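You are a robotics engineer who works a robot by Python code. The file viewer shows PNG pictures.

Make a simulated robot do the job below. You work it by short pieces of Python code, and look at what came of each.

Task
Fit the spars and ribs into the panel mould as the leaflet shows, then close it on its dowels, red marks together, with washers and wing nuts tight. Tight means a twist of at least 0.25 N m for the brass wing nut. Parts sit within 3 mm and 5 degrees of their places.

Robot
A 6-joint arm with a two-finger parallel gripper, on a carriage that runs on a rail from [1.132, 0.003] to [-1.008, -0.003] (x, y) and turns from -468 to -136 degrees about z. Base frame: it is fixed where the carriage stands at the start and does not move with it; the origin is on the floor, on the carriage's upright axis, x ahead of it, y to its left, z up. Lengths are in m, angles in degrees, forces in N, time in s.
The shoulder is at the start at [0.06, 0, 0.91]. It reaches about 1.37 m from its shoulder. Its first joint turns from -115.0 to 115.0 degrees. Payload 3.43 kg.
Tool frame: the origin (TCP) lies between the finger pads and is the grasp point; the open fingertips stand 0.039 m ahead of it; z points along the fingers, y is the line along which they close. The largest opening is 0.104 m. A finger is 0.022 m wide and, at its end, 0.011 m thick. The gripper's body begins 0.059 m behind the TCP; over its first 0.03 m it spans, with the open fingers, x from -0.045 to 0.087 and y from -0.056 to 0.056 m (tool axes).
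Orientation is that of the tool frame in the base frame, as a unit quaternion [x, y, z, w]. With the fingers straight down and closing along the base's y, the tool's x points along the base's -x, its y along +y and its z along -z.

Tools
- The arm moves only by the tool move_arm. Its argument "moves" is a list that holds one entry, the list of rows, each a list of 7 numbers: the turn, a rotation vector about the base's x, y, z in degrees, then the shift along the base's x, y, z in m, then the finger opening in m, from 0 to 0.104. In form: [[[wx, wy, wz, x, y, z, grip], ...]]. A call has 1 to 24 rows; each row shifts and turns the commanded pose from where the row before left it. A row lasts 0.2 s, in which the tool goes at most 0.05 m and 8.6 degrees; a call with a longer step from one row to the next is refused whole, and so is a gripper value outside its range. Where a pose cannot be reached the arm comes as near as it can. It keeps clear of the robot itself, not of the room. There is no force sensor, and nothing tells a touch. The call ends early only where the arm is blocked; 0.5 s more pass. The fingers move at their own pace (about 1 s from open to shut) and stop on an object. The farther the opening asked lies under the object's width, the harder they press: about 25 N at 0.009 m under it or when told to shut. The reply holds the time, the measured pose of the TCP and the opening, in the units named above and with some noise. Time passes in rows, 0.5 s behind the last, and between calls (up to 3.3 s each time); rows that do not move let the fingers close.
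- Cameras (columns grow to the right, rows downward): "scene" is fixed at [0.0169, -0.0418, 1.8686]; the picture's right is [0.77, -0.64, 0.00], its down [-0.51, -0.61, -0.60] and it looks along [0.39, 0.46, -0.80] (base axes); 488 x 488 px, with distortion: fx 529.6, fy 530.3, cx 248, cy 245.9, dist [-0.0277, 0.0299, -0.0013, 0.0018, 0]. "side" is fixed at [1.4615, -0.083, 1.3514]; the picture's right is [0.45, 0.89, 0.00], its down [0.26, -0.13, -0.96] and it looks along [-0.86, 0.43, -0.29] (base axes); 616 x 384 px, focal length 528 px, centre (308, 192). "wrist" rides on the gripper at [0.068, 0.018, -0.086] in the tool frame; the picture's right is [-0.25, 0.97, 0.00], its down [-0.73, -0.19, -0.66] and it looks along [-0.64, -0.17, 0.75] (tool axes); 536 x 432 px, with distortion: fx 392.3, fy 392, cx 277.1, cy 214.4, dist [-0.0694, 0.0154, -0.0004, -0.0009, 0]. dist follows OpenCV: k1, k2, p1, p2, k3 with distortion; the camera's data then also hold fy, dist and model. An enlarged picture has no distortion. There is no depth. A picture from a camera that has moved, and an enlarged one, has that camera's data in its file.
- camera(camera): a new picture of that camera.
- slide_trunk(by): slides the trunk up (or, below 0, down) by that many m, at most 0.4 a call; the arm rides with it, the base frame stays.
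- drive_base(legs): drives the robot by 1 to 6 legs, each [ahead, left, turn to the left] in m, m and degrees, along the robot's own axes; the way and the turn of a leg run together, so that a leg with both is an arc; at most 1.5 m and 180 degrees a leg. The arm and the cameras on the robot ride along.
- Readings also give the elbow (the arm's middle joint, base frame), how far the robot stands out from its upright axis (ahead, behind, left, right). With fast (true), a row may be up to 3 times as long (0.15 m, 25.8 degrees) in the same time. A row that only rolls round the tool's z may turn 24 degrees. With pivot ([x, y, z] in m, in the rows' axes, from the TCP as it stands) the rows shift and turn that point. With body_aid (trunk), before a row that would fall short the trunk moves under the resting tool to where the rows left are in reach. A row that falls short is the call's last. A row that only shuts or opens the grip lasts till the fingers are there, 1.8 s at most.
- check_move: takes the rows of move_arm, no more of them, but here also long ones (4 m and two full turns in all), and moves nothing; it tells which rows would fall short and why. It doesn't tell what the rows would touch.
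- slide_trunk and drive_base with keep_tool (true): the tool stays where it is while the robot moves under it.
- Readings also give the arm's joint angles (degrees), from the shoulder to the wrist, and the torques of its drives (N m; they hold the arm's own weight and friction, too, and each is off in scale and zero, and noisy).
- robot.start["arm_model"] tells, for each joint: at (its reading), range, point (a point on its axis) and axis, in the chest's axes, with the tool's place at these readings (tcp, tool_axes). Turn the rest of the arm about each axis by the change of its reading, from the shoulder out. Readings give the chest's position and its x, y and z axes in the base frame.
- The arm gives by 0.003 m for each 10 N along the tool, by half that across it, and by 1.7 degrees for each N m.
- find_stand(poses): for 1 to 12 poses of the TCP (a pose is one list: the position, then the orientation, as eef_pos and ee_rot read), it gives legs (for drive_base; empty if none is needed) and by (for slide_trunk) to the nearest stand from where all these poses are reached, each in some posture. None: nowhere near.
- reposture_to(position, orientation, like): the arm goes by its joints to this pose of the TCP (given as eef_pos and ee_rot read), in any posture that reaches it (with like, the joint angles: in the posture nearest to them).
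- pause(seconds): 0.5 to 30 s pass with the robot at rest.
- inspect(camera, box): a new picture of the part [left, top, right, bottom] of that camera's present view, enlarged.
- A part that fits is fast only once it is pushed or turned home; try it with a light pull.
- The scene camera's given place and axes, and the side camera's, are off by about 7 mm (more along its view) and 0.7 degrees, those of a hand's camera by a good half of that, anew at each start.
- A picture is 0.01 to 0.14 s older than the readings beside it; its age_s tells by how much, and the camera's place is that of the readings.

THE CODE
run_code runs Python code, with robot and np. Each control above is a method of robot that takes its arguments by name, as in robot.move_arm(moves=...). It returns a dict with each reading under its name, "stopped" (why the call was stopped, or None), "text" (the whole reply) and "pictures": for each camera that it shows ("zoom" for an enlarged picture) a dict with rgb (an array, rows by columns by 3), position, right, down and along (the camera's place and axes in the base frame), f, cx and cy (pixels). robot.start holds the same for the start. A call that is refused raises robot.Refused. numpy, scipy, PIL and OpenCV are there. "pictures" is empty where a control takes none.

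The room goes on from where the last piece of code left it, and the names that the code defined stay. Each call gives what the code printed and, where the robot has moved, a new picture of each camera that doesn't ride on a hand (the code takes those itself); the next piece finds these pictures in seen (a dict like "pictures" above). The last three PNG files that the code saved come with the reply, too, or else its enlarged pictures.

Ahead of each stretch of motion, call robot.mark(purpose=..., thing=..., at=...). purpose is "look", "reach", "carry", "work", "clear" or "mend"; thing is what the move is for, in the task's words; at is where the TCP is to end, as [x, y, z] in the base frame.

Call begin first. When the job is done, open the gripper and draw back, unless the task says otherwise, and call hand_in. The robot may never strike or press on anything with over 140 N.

Request:
begin()

```text
The code runs in /workdir/runs/start0.
t: 0.0
eef_pos: [0.986, -0.0625, 1.1131]
ee_rot: [0.0, 1.0, 0.0, 0.0]
finger_gap: 0.1041
joint angles: [3.9, 39.5, 0.0, 67.0, 0.0, 73.6, -3.9]
joint torques: [2.36, -54.97, -0.67, -13.05, 0.1, 0.45, 0.5]
elbow: [0.5327, -0.0313, 1.4145]
trunk travel left (down, up): [-0.525, 0.465]
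robot x, y, heading: [0.0, -0.0015, 0.0]
stands out: [1.363, 1.238, 0.401, 0.247]
chest position: [-0.0002, -0.0, 0.9107]
chest axes: [[1.0, 0.0, 0.0], [0.0, 1.0, 0.0], [0.0, 0.0, 1.0]]
at 0 s; pictures: scene, side
```

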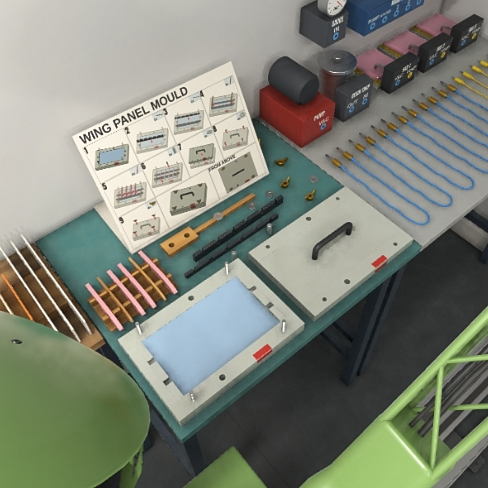

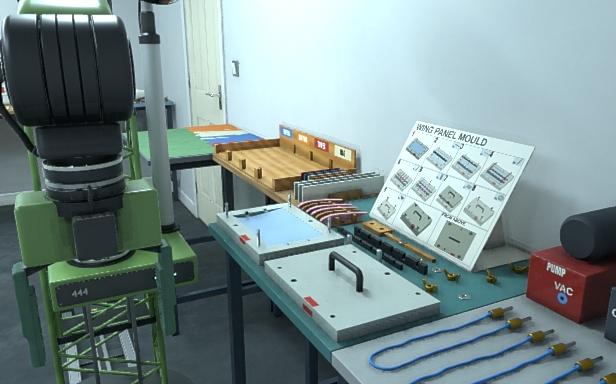

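```python
import json
print(robot.start.keys())
print(robot.start['arm_model'])
print(robot.start['text'])
r=robot.inspect(camera='scene',box=[65,55,275,265])
print(r.keys()); z=r['pictures']['zoom']; print({k:v for k,v in z.items() if k!='rgb'}, z['rgb'].shape)
r=robot.inspect(camera='side',box=[365,110,540,285])
```

```text
dict_keys(['stopped', 'text', 't', 'eef_pos', 'ee_rot', 'finger_gap', 'joint angles', 'joint torques', 'elbow', 'trunk travel left (down, up)', 'robot x, y, heading', 'stands out', 'chest position', 'chest axes', 'pictures', 'arm_model'])
{'at': [3.85, 39.46, 0.0, 66.95, 0.0, 73.59, -3.85], 'range': [[-112.0, 112.0], [-18.0, 155.0], [0.0, 0.0], [2.0, 147.0], [-164.0, 164.0], [-115.0, 115.0], [-172.0, 172.0]], 'point': [[0.06, 0.0, -0.1], [0.06, 0.0, 0.0], [0.1912, -0.0088, 0.1598], [0.5333, -0.0319, 0.5033], [0.6872, -0.0422, 0.5062], [0.9866, -0.0624, 0.4178], [0.9866, -0.0624, 0.3478]], 'axis': [[0.0, 0.0, -1.0], [0.0672, 0.9977, 0.0], [0.0, 0.0, 0.0], [0.0672, 0.9977, 0.0], [0.9571, -0.0644, -0.2825], [0.0671, 0.9977, 0.0], [0.0001, 0.0, -1.0]], 'slides': [False, False, False, False, False, False, False], 'tcp': [0.9866, -0.0624, 0.2033], 'tool_axes': [[-1.0, 0.0, -0.0001], [0.0, 1.0, 0.0], [0.0001, 0.0, -1.0]]}
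t: 0.0
eef_pos: [0.986, -0.0625, 1.1131]
ee_rot: [0.0, 1.0, 0.0, 0.0]
finger_gap: 0.1041
joint angles: [3.9, 39.5, 0.0, 67.0, 0.0, 73.6, -3.9]
joint torques: [2.36, -54.97, -0.67, -13.05, 0.1, 0.45, 0.5]
elbow: [0.5327, -0.0313, 1.4145]
trunk travel left (down, up): [-0.525, 0.465]
robot x, y, heading: [0.0, -0.0015, 0.0]
stands out: [1.363, 1.238, 0.401, 0.247]
chest position: [-0.0002, -0.0, 0.9107]
chest axes: [[1.0, 0.0, 0.0], [0.0, 1.0, 0.0], [0.0, 0.0, 1.0]]
dict_keys(['stopped', 'text', '2.31 times; it has an f, cx and cy of its own', 'pictures'])
{'position': array([ 0.0169, -0.0418,  1.8686]), 'right': array([ 0.7666, -0.6421,  0.    ]), 'down': array([-0.513 , -0.6125, -0.6015]), 'along': array([ 0.3862,  0.4611, -0.7989]), 'f': 1223.4, 'cx': 425.5, 'cy': 442.9, 'age_s': 0.039} (488, 488, 3)
at 0 s; pictures: 002_zoom.png, 003_zoom.png
```

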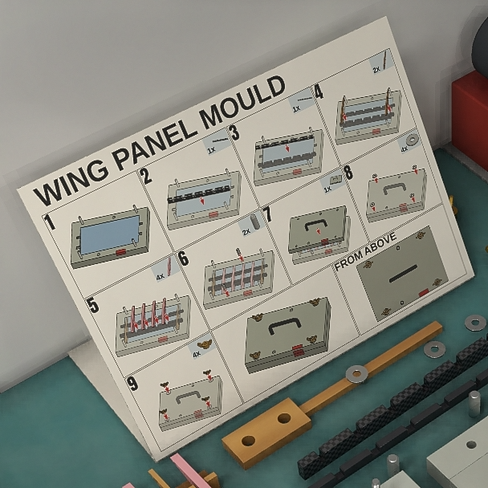

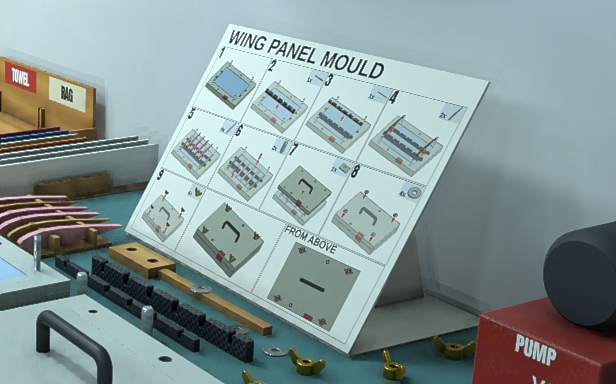

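```python
from PIL import Image
import cv2
def zoom(cam,box,name=None,scale=2):
    r=robot.inspect(camera=cam,box=box); z=r['pictures']['zoom']
    if name:
        im=Image.fromarray(z['rgb']); im=im.resize((int(im.width*scale),int(im.height*scale)),Image.LANCZOS); im.save(name)
    return z
z=zoom('scene',[80,110,162,192],'a.png')
z=zoom('scene',[160,70,242,152],'b.png')
z=zoom('scene',[105,150,187,232],'c.png')
```

```text
at 0 s; pictures: a.png, b.png, c.png
```

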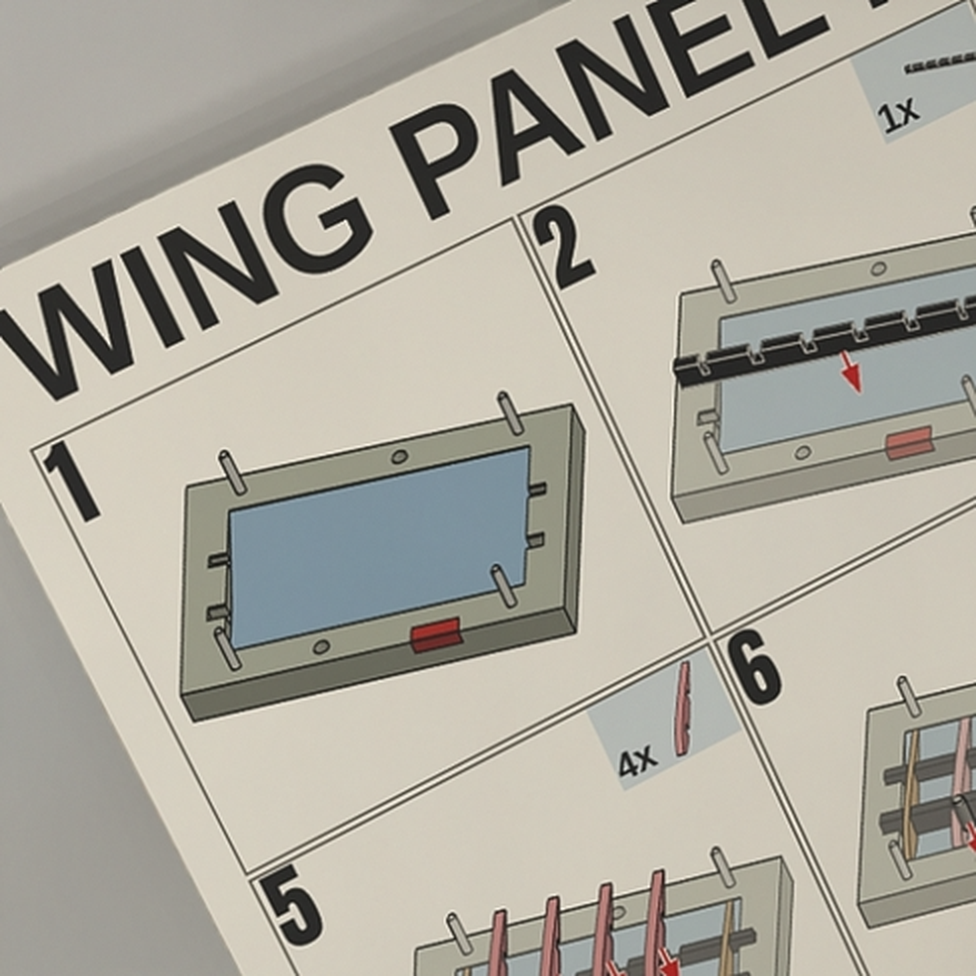

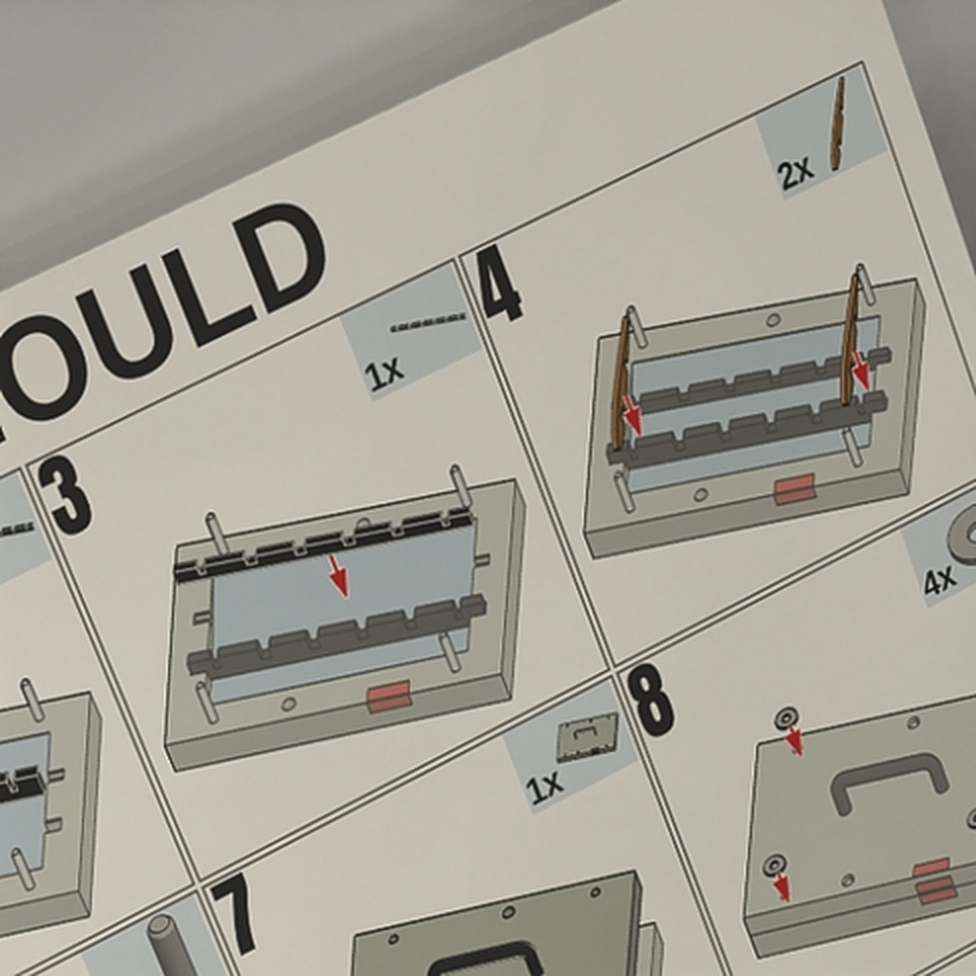

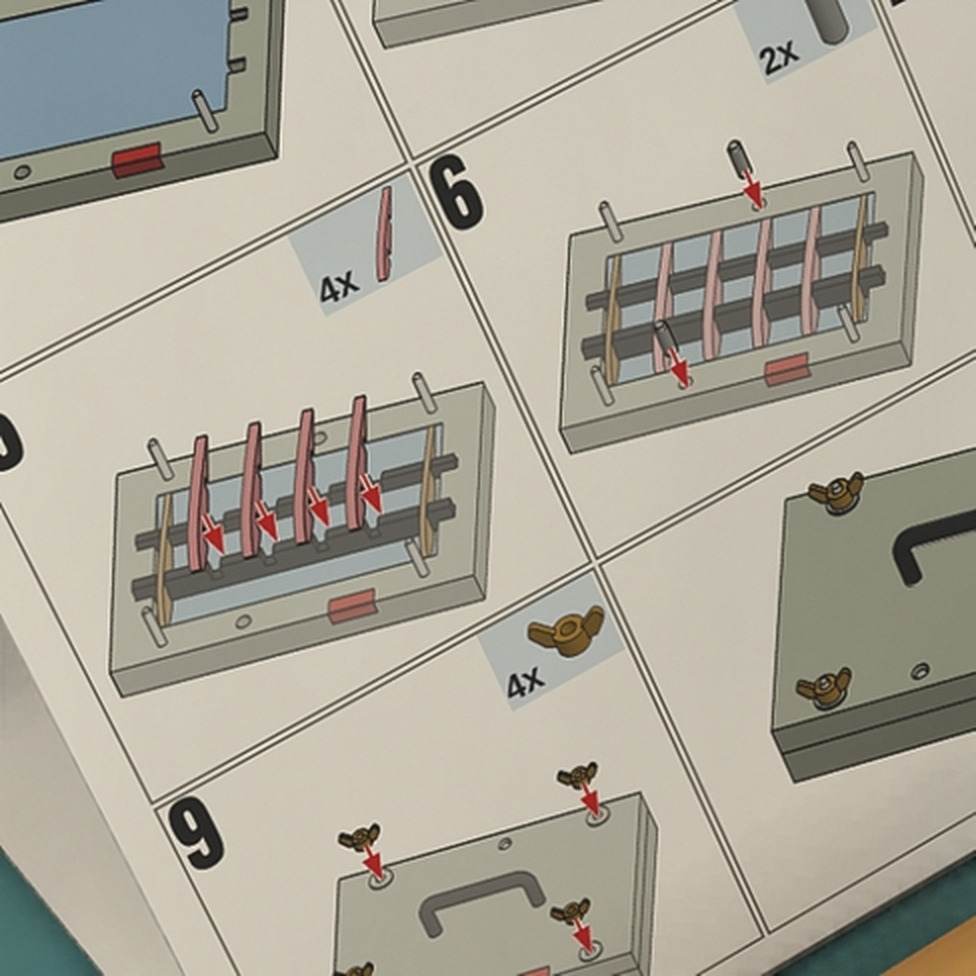

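```python
z=zoom('scene',[80,235,190,345],'a.png')
z=zoom('scene',[155,175,295,315],'b.png')
z=zoom('scene',[245,140,335,230],'c.png')
```

```text
at 0 s; pictures: a.png, b.png, c.png
```

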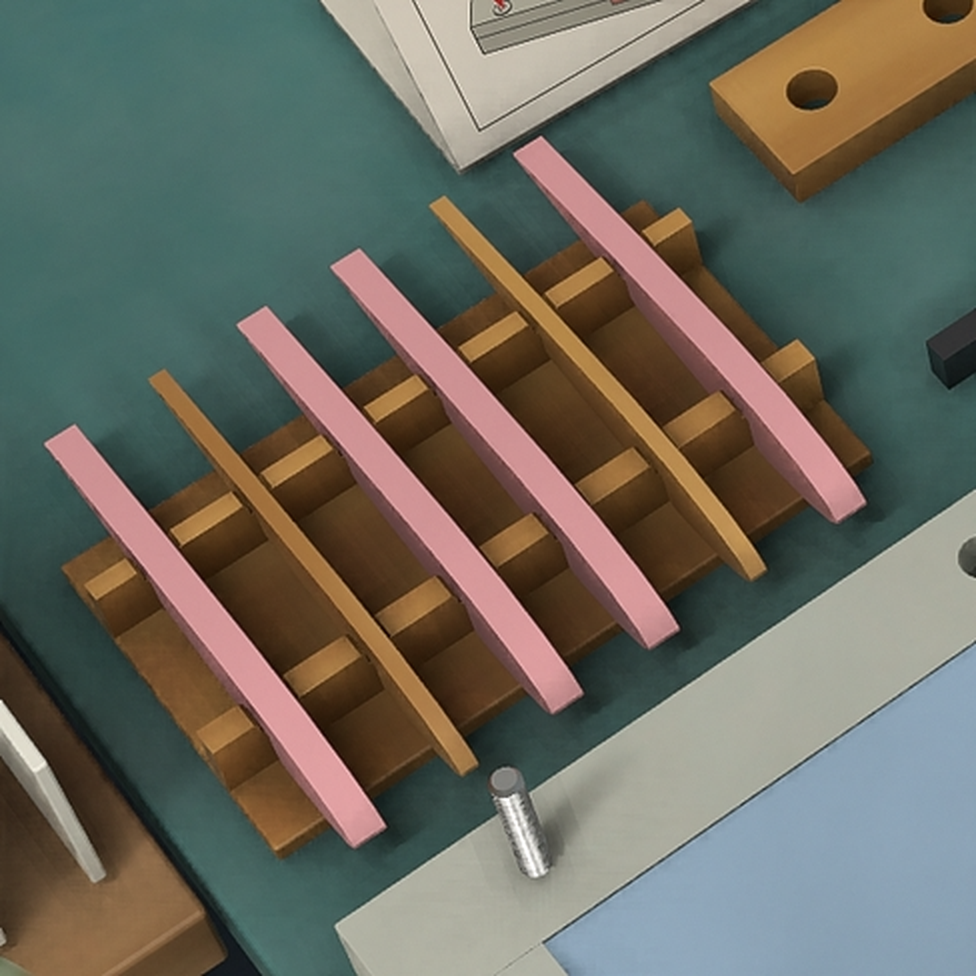

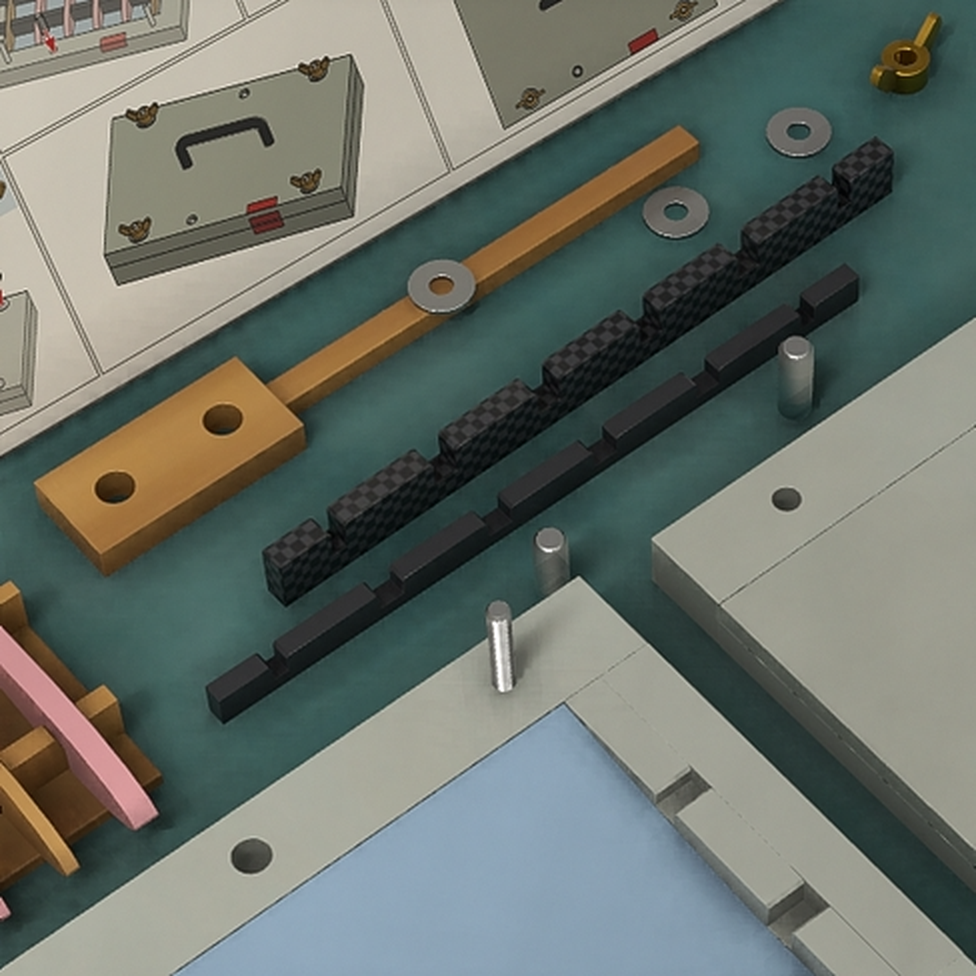

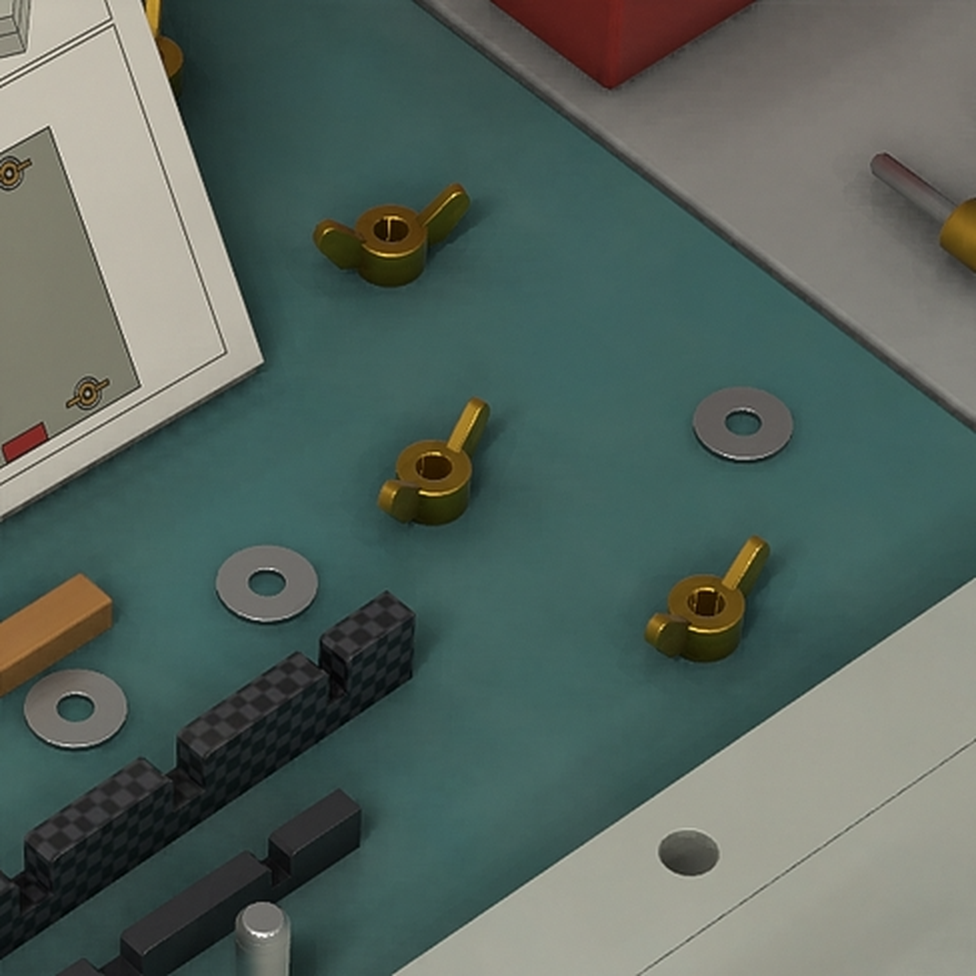

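```python
z=zoom('scene',[110,240,310,440],'a.png')
z=zoom('scene',[240,165,420,345],'b.png')
z=zoom('scene',[160,120,270,230],'c.png')
```

```text
at 0 s; pictures: a.png, b.png, c.png
```

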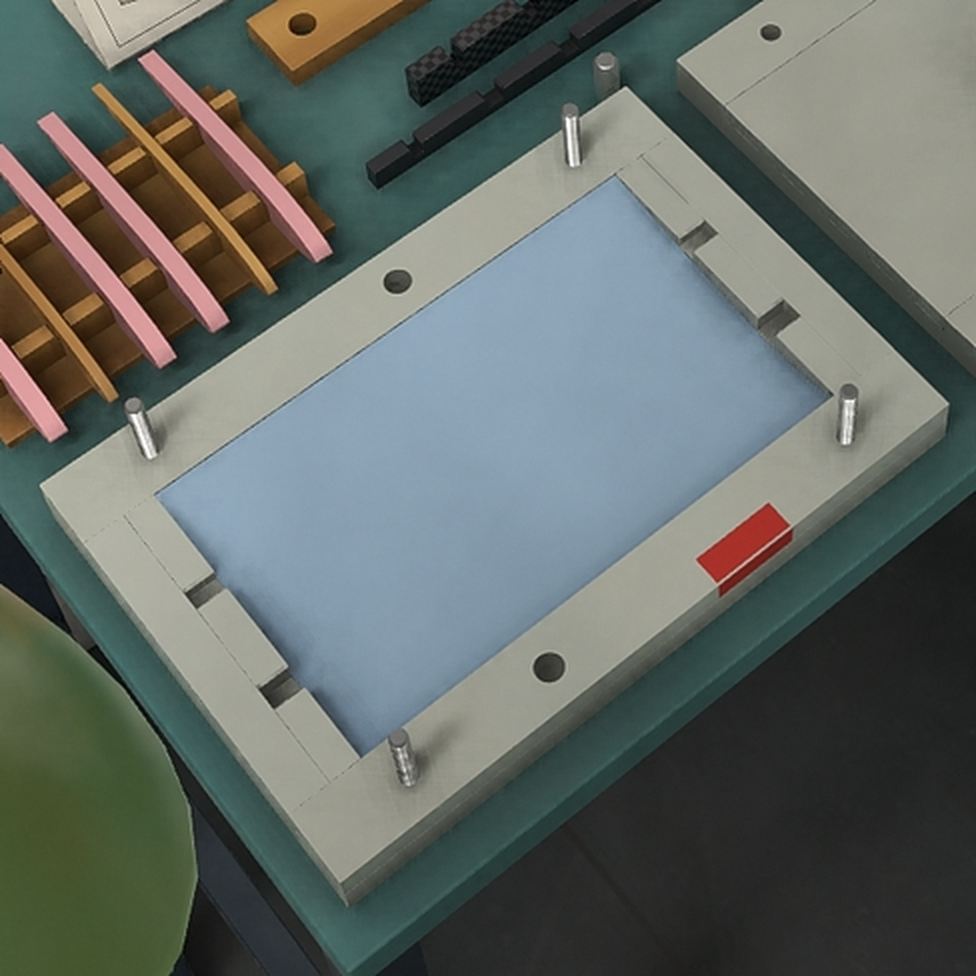

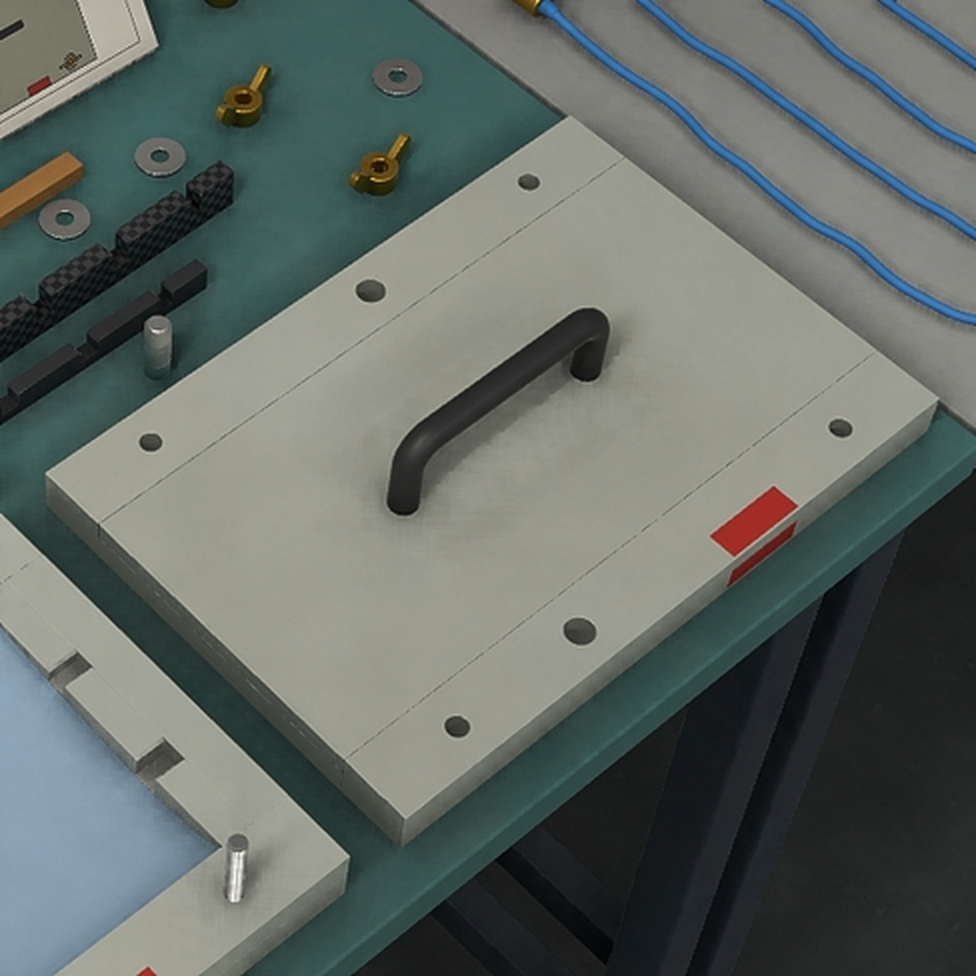

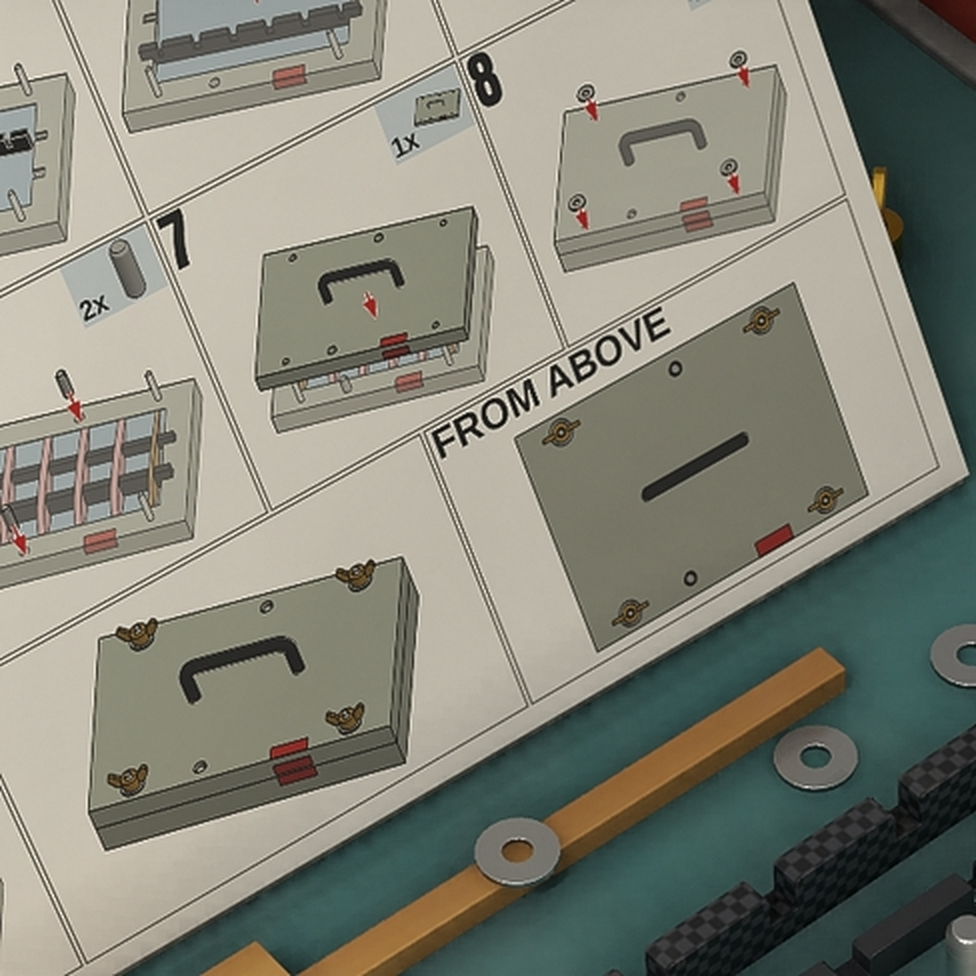

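```python
z=zoom('side',[280,175,390,243],'a.png')
z=zoom('side',[335,205,465,286],'b.png')
z=zoom('side',[205,185,365,285],'c.png')
```

```text
at 0 s; pictures: a.png, b.png, c.png
```

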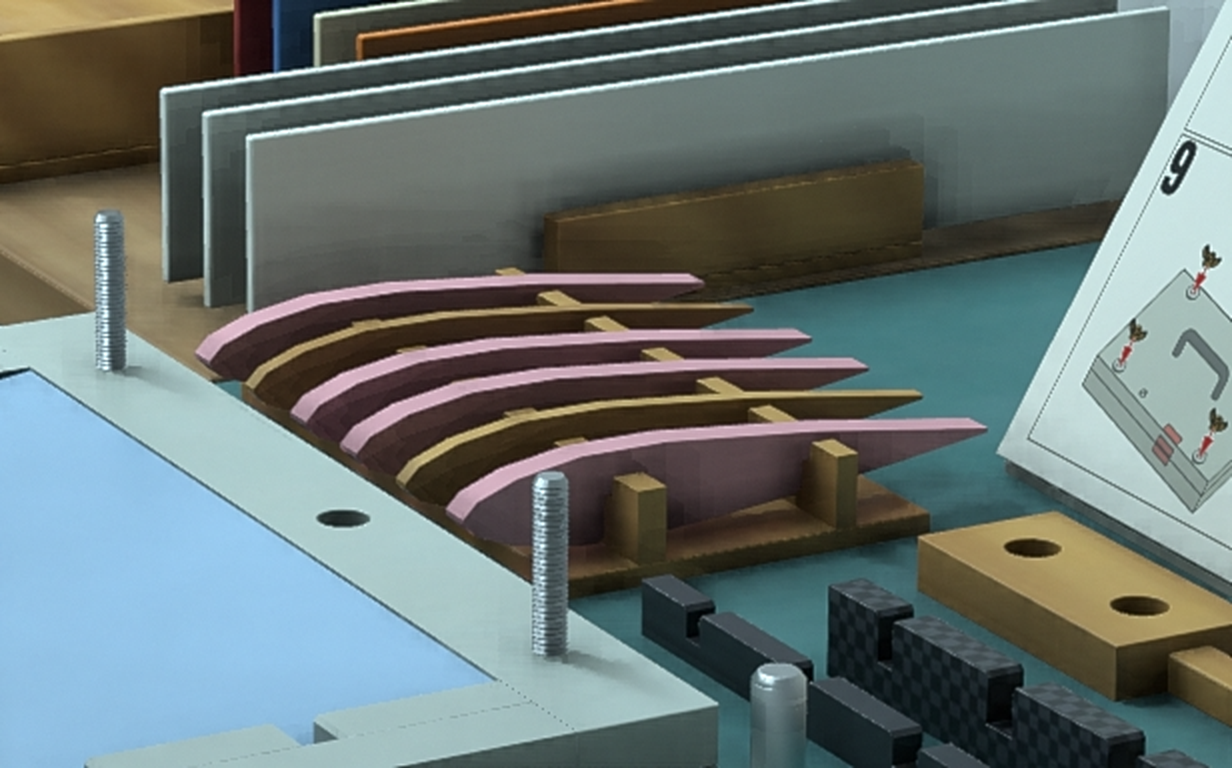

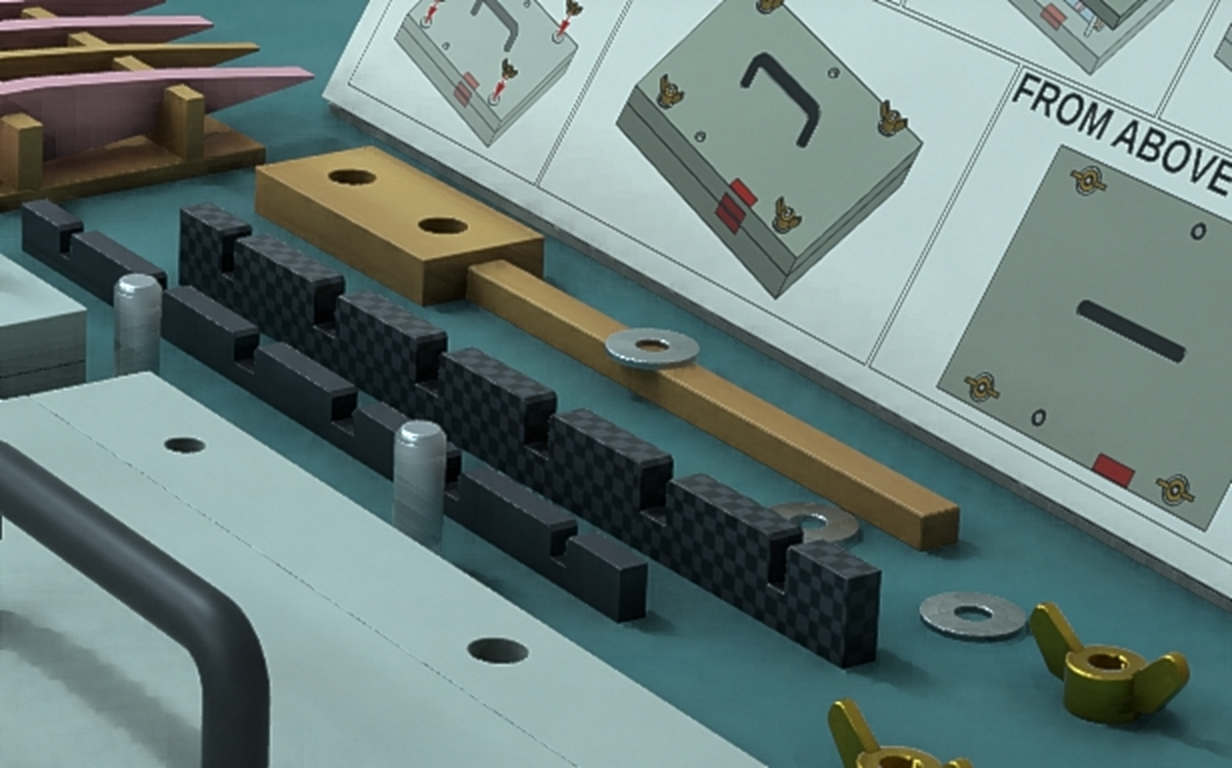

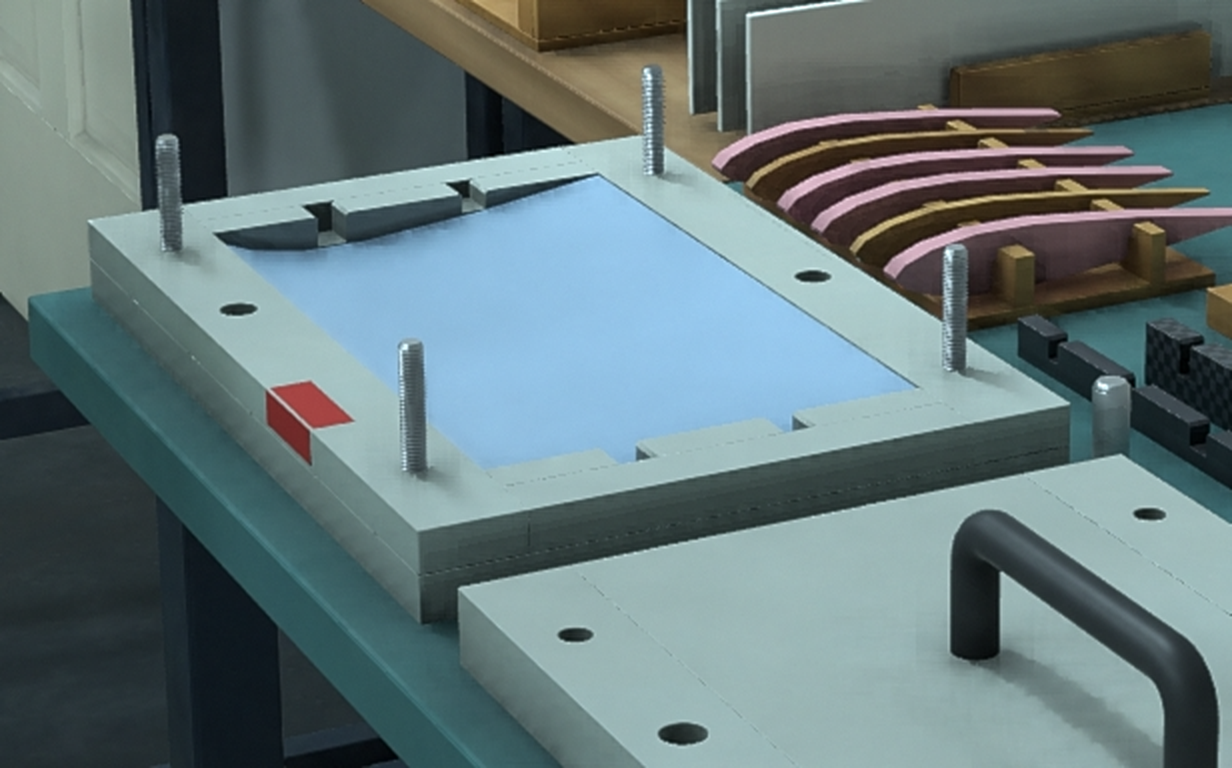

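```python
from scipy.spatial.transform import Rotation as Rot
from scipy.optimize import least_squares
np.set_printoptions(precision=4,suppress=True,linewidth=150)
r=robot.camera(camera='wrist'); print(r['text']); w=r['pictures']['wrist']; print({k:v for k,v in w.items() if k!='rgb'})
Image.fromarray(w['rgb']).resize((1072,864),Image.LANCZOS).save('a.png')
z=zoom('side',[0,0,308,384],'b.png',scale=2)
print(z['rgb'].shape)
z=zoom('side',[420,235,550,316],'c.png')
```

```text
taken
{'position': array([ 0.9164, -0.0455,  1.1998]), 'right': array([0.2527, 0.9676, 0.0004]), 'down': array([ 0.7293, -0.1907,  0.6571]), 'along': array([ 0.6358, -0.1658, -0.7538]), 'f': 392.3, 'cx': 277.1, 'cy': 214.4, 'fy': 392.0, 'dist': array([-0.0694,  0.0154, -0.0004, -0.0009,  0.    ]), 'model': 'radial', 'age_s': 0.047}
(384, 616, 3)
at 0 s; pictures: a.png, b.png, c.png
```

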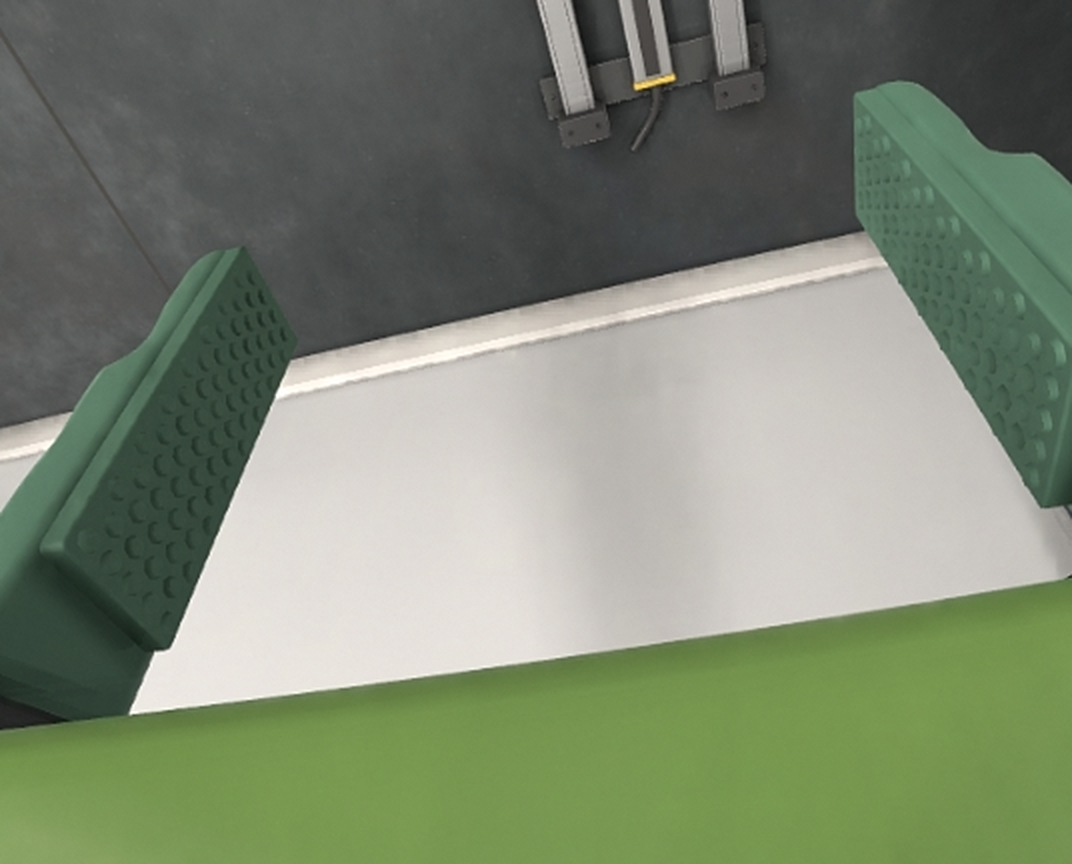

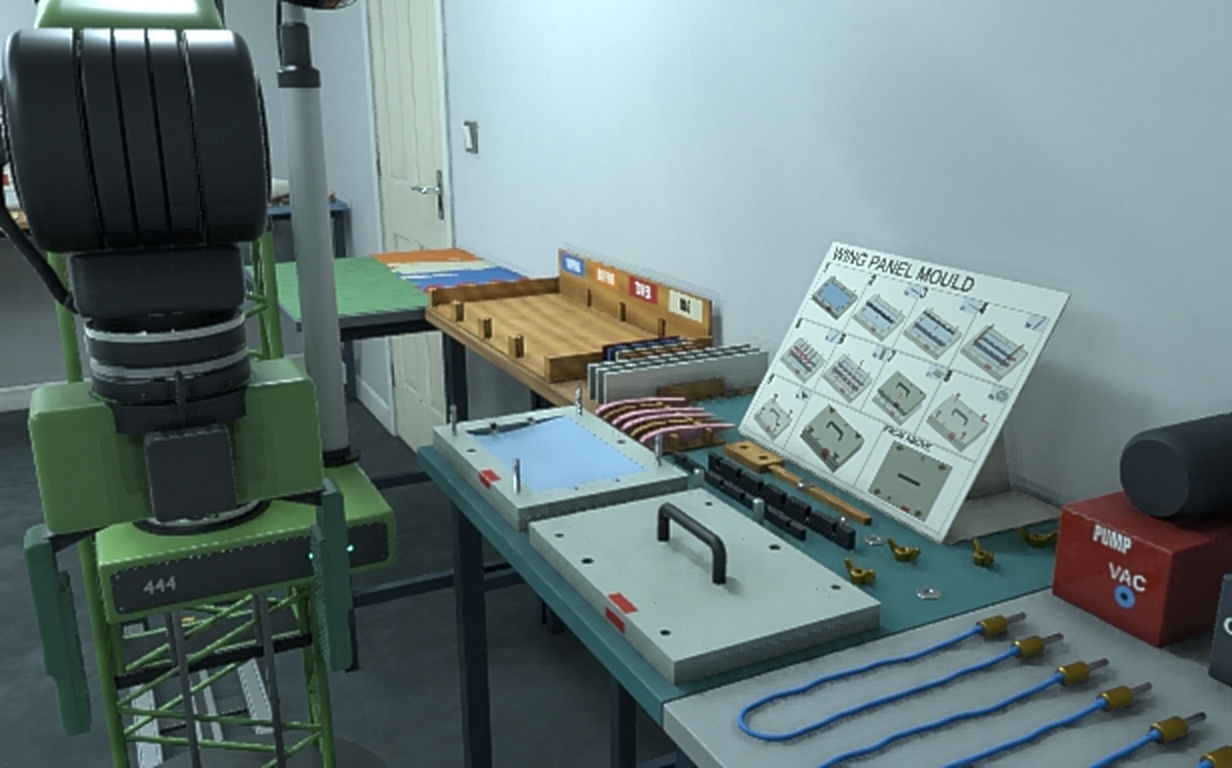

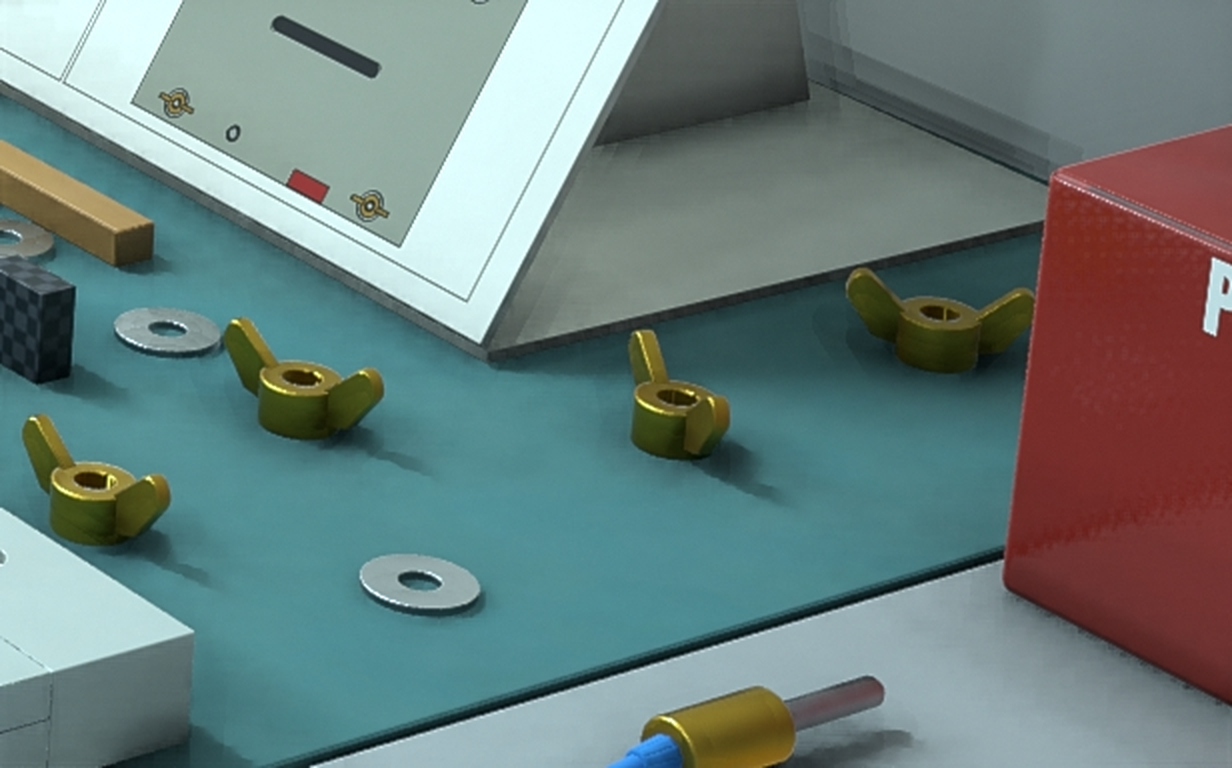

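```python
def mk(z,scale=1):
    c=dict(p=np.array(z['position'],float),R=np.array([z['right'],z['down'],z['along']],float).T)
    U,_,Vt=np.linalg.svd(c['R']); c['R']=U@Vt
    c['f']=z['f']*scale; c['fy']=z.get('fy',z['f'])*scale
    c['cx']=(z['cx']+.5)*scale-.5; c['cy']=(z['cy']+.5)*scale-.5
    c['dist']=np.array(z.get('dist',np.zeros(5)),float)
    im=Image.fromarray(z['rgb'])
    if scale!=1: im=im.resize((int(im.width*scale),int(im.height*scale)),Image.LANCZOS)
    c['im']=np.array(im)
    return c
def Z(cam,box,name=None,scale=2):
    c=mk(robot.inspect(camera=cam,box=box)['pictures']['zoom'],scale); c['cam']=cam
    if name: Image.fromarray(c['im']).save(name)
    return c
def Kof(c): return np.array([[c['f'],0,c['cx']],[0,c['fy'],c['cy']],[0,0,1]])
def ray(c,uv):
    n=cv2.undistortPoints(np.array(uv,float).reshape(1,1,2),Kof(c),c['dist']).ravel()
    d=c['R']@np.array([n[0],n[1],1]); return d/np.linalg.norm(d)
def proj(c,P):
    P=np.atleast_2d(np.array(P,float)); q=(P-c['p'])@c['R']
    uv,_=cv2.projectPoints(q,np.zeros(3),np.zeros(3),Kof(c),c['dist']); uv=uv.reshape(-1,2)
    return uv if len(uv)>1 else uv[0]
def onz(c,uv,z):
    d=ray(c,uv); return c['p']+d*(z-c['p'][2])/d[2]
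def tri(obs):
    A=np.zeros((3,3));b=np.zeros(3)
    for c,uv in obs:
        d=ray(c,uv);M=np.eye(3)-np.outer(d,d);A+=M;b+=M@c['p']
    P=np.linalg.solve(A,b)
    e=[np.linalg.norm(np.cross(P-c['p'],ray(c,uv))) for c,uv in obs]
    return P,np.array(e)
S1=Z('scene',[110,240,310,440]);S2=Z('scene',[240,165,420,345]);S3=Z('scene',[80,235,190,345]);S4=Z('scene',[155,175,295,315]);S5=Z('scene',[245,140,335,230])
D1=Z('side',[205,185,365,285]);D2=Z('side',[280,175,390,243]);D3=Z('side',[335,205,465,286]);D4=Z('side',[420,235,550,316]);D5=Z('side',[255,235,450,356],'a.png')
OB={
'mFL':[(S1,(340,881)),(D1,(88,220))],'mFR':[(S1,(949,403)),(D1,(419,531))],'mBR':[(S1,(626,87)),(D1,(1069,406))],
'mFRb':[(S1,(945,435)),(D1,(422,622))],
'sBL':[(S1,(134,404)),(D1,(652,68))],'sBR':[(S1,(570,108)),(D1,(955,248))],'sFR':[(S1,(848,390)),(D1,(411,344))],'sFL':[(S1,(399,737)),(D1,(167,138))],
'hB':[(S1,(397,282)),(D1,(812,276))],'hF':[(S1,(549,667)),(D1,(238,309))],
'cBL':[(S1,(156,494)),(D1,(598,175))],'cBR':[(S1,(617,175)),(D1,(919,387))],
'lFL':[(S2,(402,820)),(D1,(459,588))],'lBL':[(S2,(46,475)),(D1,(1120,455))],
'lhFL':[(S2,(457,726)),(D1,(575,634))],'lhBL':[(S2,(150,442)),(D1,(1149,514))],'ldF':[(S2,(580,631)),(D1,(683,734))],'ldB':[(S2,(370,291)),(D3,(498,650))],
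'dw1':[(S4,(550,538)),(D3,(137,281))],'dw2':[(S4,(796,346)),(D3,(420,429))],
'w1':[(S4,(441,285)),(D3,(652,345))],'w2':[(S5,(76,707)),(D3,(810,521))],'w3':[(S5,(267,582)),(D4,(167,328))],'w4':[(S5,(743,422)),(D4,(420,580))],
'n1':[(S5,(706,600)),(D4,(92,480))],'n2':[(S5,(433,465)),(D4,(302,377))],'n3':[(S5,(391,229)),(D4,(677,396))],
'bh1':[(S4,(114,487)),(D3,(352,177))],'bh2':[(S4,(222,419)),(D3,(443,225))],
'leafR':[(S5,(263,361)),(D4,(487,345))],'leafL':[(S3,(459,170)),(D2,(998,453))],
'pump':[(S5,(610,88)),(D4,(1005,584))],
}
for k,o in OB.items():
    P,e=tri(o);print(k,P,e)
```

```text
mFL [0.1325 0.2998 0.8811] [0.0034 0.0034]
mFR [0.4541 0.2984 0.886 ] [0.0037 0.0037]
mBR [0.4533 0.5161 0.886 ] [0.0019 0.0019]
mFRb [0.4545 0.2981 0.8577] [0.004 0.004]
sBL [0.1775 0.5013 0.9226] [0.002 0.002]
sBR [0.4086 0.5001 0.9264] [0.0017 0.0017]
sFR [0.4086 0.3157 0.9251] [0.0029 0.0029]
sFL [0.1772 0.3163 0.9221] [0.0033 0.0033]
hB [0.3078 0.5003 0.8842] [0.0023 0.0023]
hF [0.2478 0.3157 0.8828] [0.0034 0.0034]
cBL [0.1683 0.4829 0.8814] [0.0024 0.0024]
cBR [0.4189 0.4811 0.8859] [0.0027 0.0027]
lFL [0.4835 0.2986 0.88  ] [0.0037 0.0037]
lBL [0.4838 0.5156 0.8806] [0.0025 0.0025]
lhFL [0.5295 0.3143 0.8818] [0.0034 0.0034]
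lhBL [0.5286 0.499  0.8819] [0.002 0.002]
ldF [0.5998 0.3138 0.8829] [0.0034 0.0034]
ldB [0.6587 0.4981 0.8843] [0.002 0.002]
dw1 [0.4535 0.5311 0.8917] [0.0018 0.0018]
dw2 [0.5683 0.539  0.8936] [0.0016 0.0016]
w1 [0.5035 0.6547 0.8701] [0.0015 0.0015]
w2 [0.5948 0.6335 0.8618] [0.0018 0.0018]
w3 [0.654  0.6333 0.863 ] [0.0015 0.0015]
w4 [0.7755 0.5972 0.8653] [0.0015 0.0015]
n1 [0.7223 0.5559 0.8733] [0.0012 0.0012]
n2 [0.703  0.6293 0.8728] [0.0012 0.0012]
n3 [0.7482 0.6943 0.8739] [0.001 0.001]
bh1 [0.3631 0.6558 0.8695] [0.0016 0.0016]
bh2 [0.4083 0.6554 0.8705] [0.0017 0.0017]
leafR [0.6993 0.6863 0.8666] [0.0016 0.0016]
leafL [0.2787 0.7011 0.8597] [0.0019 0.0019]
pump [0.8308 0.7022 0.866 ] [0.001 0.001]
at 0 s; pictures: a.png
```

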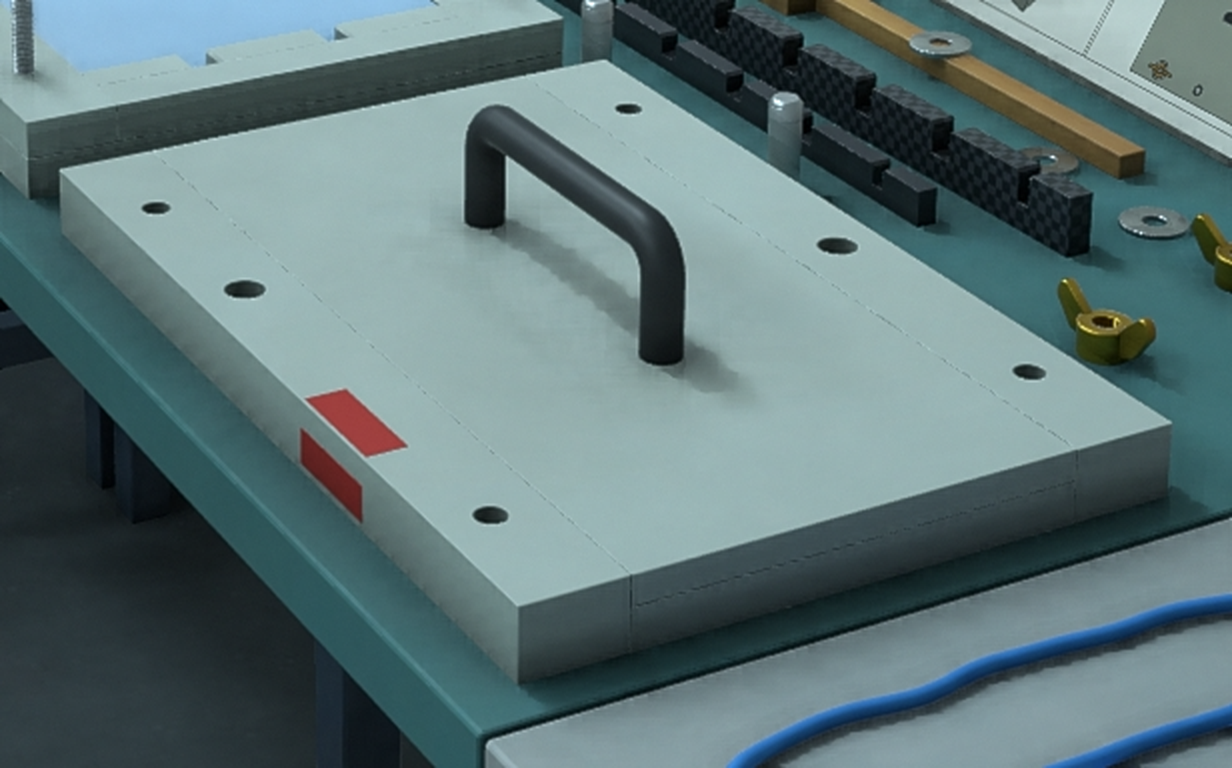

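```python
for i in range(4):
    w=robot.camera(camera='wrist')['pictures']['wrist']; print(w['position'],w['right'],w['along'],w['age_s'])
R0=Rot.from_quat([0,1,0,0])
def Ryaw(y): return Rot.from_euler('z',y,degrees=True)*R0
def pose(p,y): return list(map(float,p))+list(map(float,Ryaw(y).as_quat()))
ps=[pose((0.293,0.39,0.91),0),pose((0.5,0.6,0.9),0),pose((0.13,0.62,0.91),90),pose((0.18,0.41,0.92),90),pose((0.177,0.316,0.95),90),pose((0.177,0.316,1.05),90),pose((0.75,0.8,0.9),90),pose((0.78,0.6,0.9),90),pose((0.64,0.41,0.95),0)]
r=robot.find_stand(poses=ps); print(r['text'])
for p in ps:
    d=np.array(p[:3])-np.array(robot.start['eef_pos']); w=(Rot.from_quat(p[3:])*R0.inv()).as_rotvec(degrees=True)
    r=robot.check_move(moves=[[list(map(float,w))+list(map(float,d))+[0.05]]]); print(p[:3],r['text'])
```

```text
[ 0.9164 -0.0455  1.1998] [0.2527 0.9676 0.0004] [ 0.6358 -0.1658 -0.7538] 0.047
[ 0.9164 -0.0455  1.1998] [0.2527 0.9676 0.0004] [ 0.6358 -0.1658 -0.7538] 0.047
[ 0.9164 -0.0455  1.1998] [0.2527 0.9676 0.0004] [ 0.6358 -0.1658 -0.7538] 0.047
[ 0.9164 -0.0455  1.1998] [0.2527 0.9676 0.0004] [ 0.6358 -0.1658 -0.7538] 0.047
legs: None
by: None
[0.293, 0.39, 0.91] would fall short: row 1 (row 1: the arm would meet the robot's body; short by 0.39 m and 0.0 degrees; no clear posture reaches the last pose from here; with body_aid the robot looks for a place from which the rows are in reach)
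[0.5, 0.6, 0.9] would fall short: row 1 (row 1: the arm would meet the robot's body; short by 0.467 m and 0.0 degrees; no clear posture reaches the last pose from here; with body_aid the robot looks for a place from which the rows are in reach)
[0.13, 0.62, 0.91] would fall short: row 1 (row 1: the arm would meet the robot's body; short by 0.687 m and 56.0 degrees; another posture of the arm reaches the last pose; with body_aid the robot looks for a place from which the rows are in reach)
[0.18, 0.41, 0.92] would fall short: row 1 (row 1: the arm would meet the robot's body; short by 0.476 m and 45.0 degrees; the last pose is in reach with the trunk moved by 0.45 m; with body_aid the robot looks for a place from which the rows are in reach)
[0.177, 0.316, 0.95] would fall short: row 1 (row 1: the arm would meet the robot's body; short by 0.388 m and 39.0 degrees; no clear posture reaches the last pose from here; with body_aid the robot looks for a place from which the rows are in reach)
[0.177, 0.316, 1.05] would fall short: row 1 (row 1: the arm would meet the robot's body; short by 0.382 m and 38.0 degrees; no clear posture reaches the last pose from here; with body_aid the robot looks for a place from which the rows are in reach)
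[0.75, 0.8, 0.9] would fall short: row 1 (row 1: the arm would meet the robot's body; short by 0.557 m and 54.0 degrees; no clear posture reaches the last pose from here; with body_aid the robot looks for a place from which the rows are in reach)
[0.78, 0.6, 0.9] would fall short: row 1 (row 1: the arm would meet the robot's body; short by 0.357 m and 44.0 degrees; no clear posture reaches the last pose from here; with body_aid the robot looks for a place from which the rows are in reach)
[0.64, 0.41, 0.95] would fall short: row 1 (row 1: the arm would meet the robot's body; short by 0.224 m and 0.0 degrees; no clear posture reaches the last pose from here; with body_aid the robot looks for a place from which the rows are in reach)
at 0 s; pictures: scene, side
```

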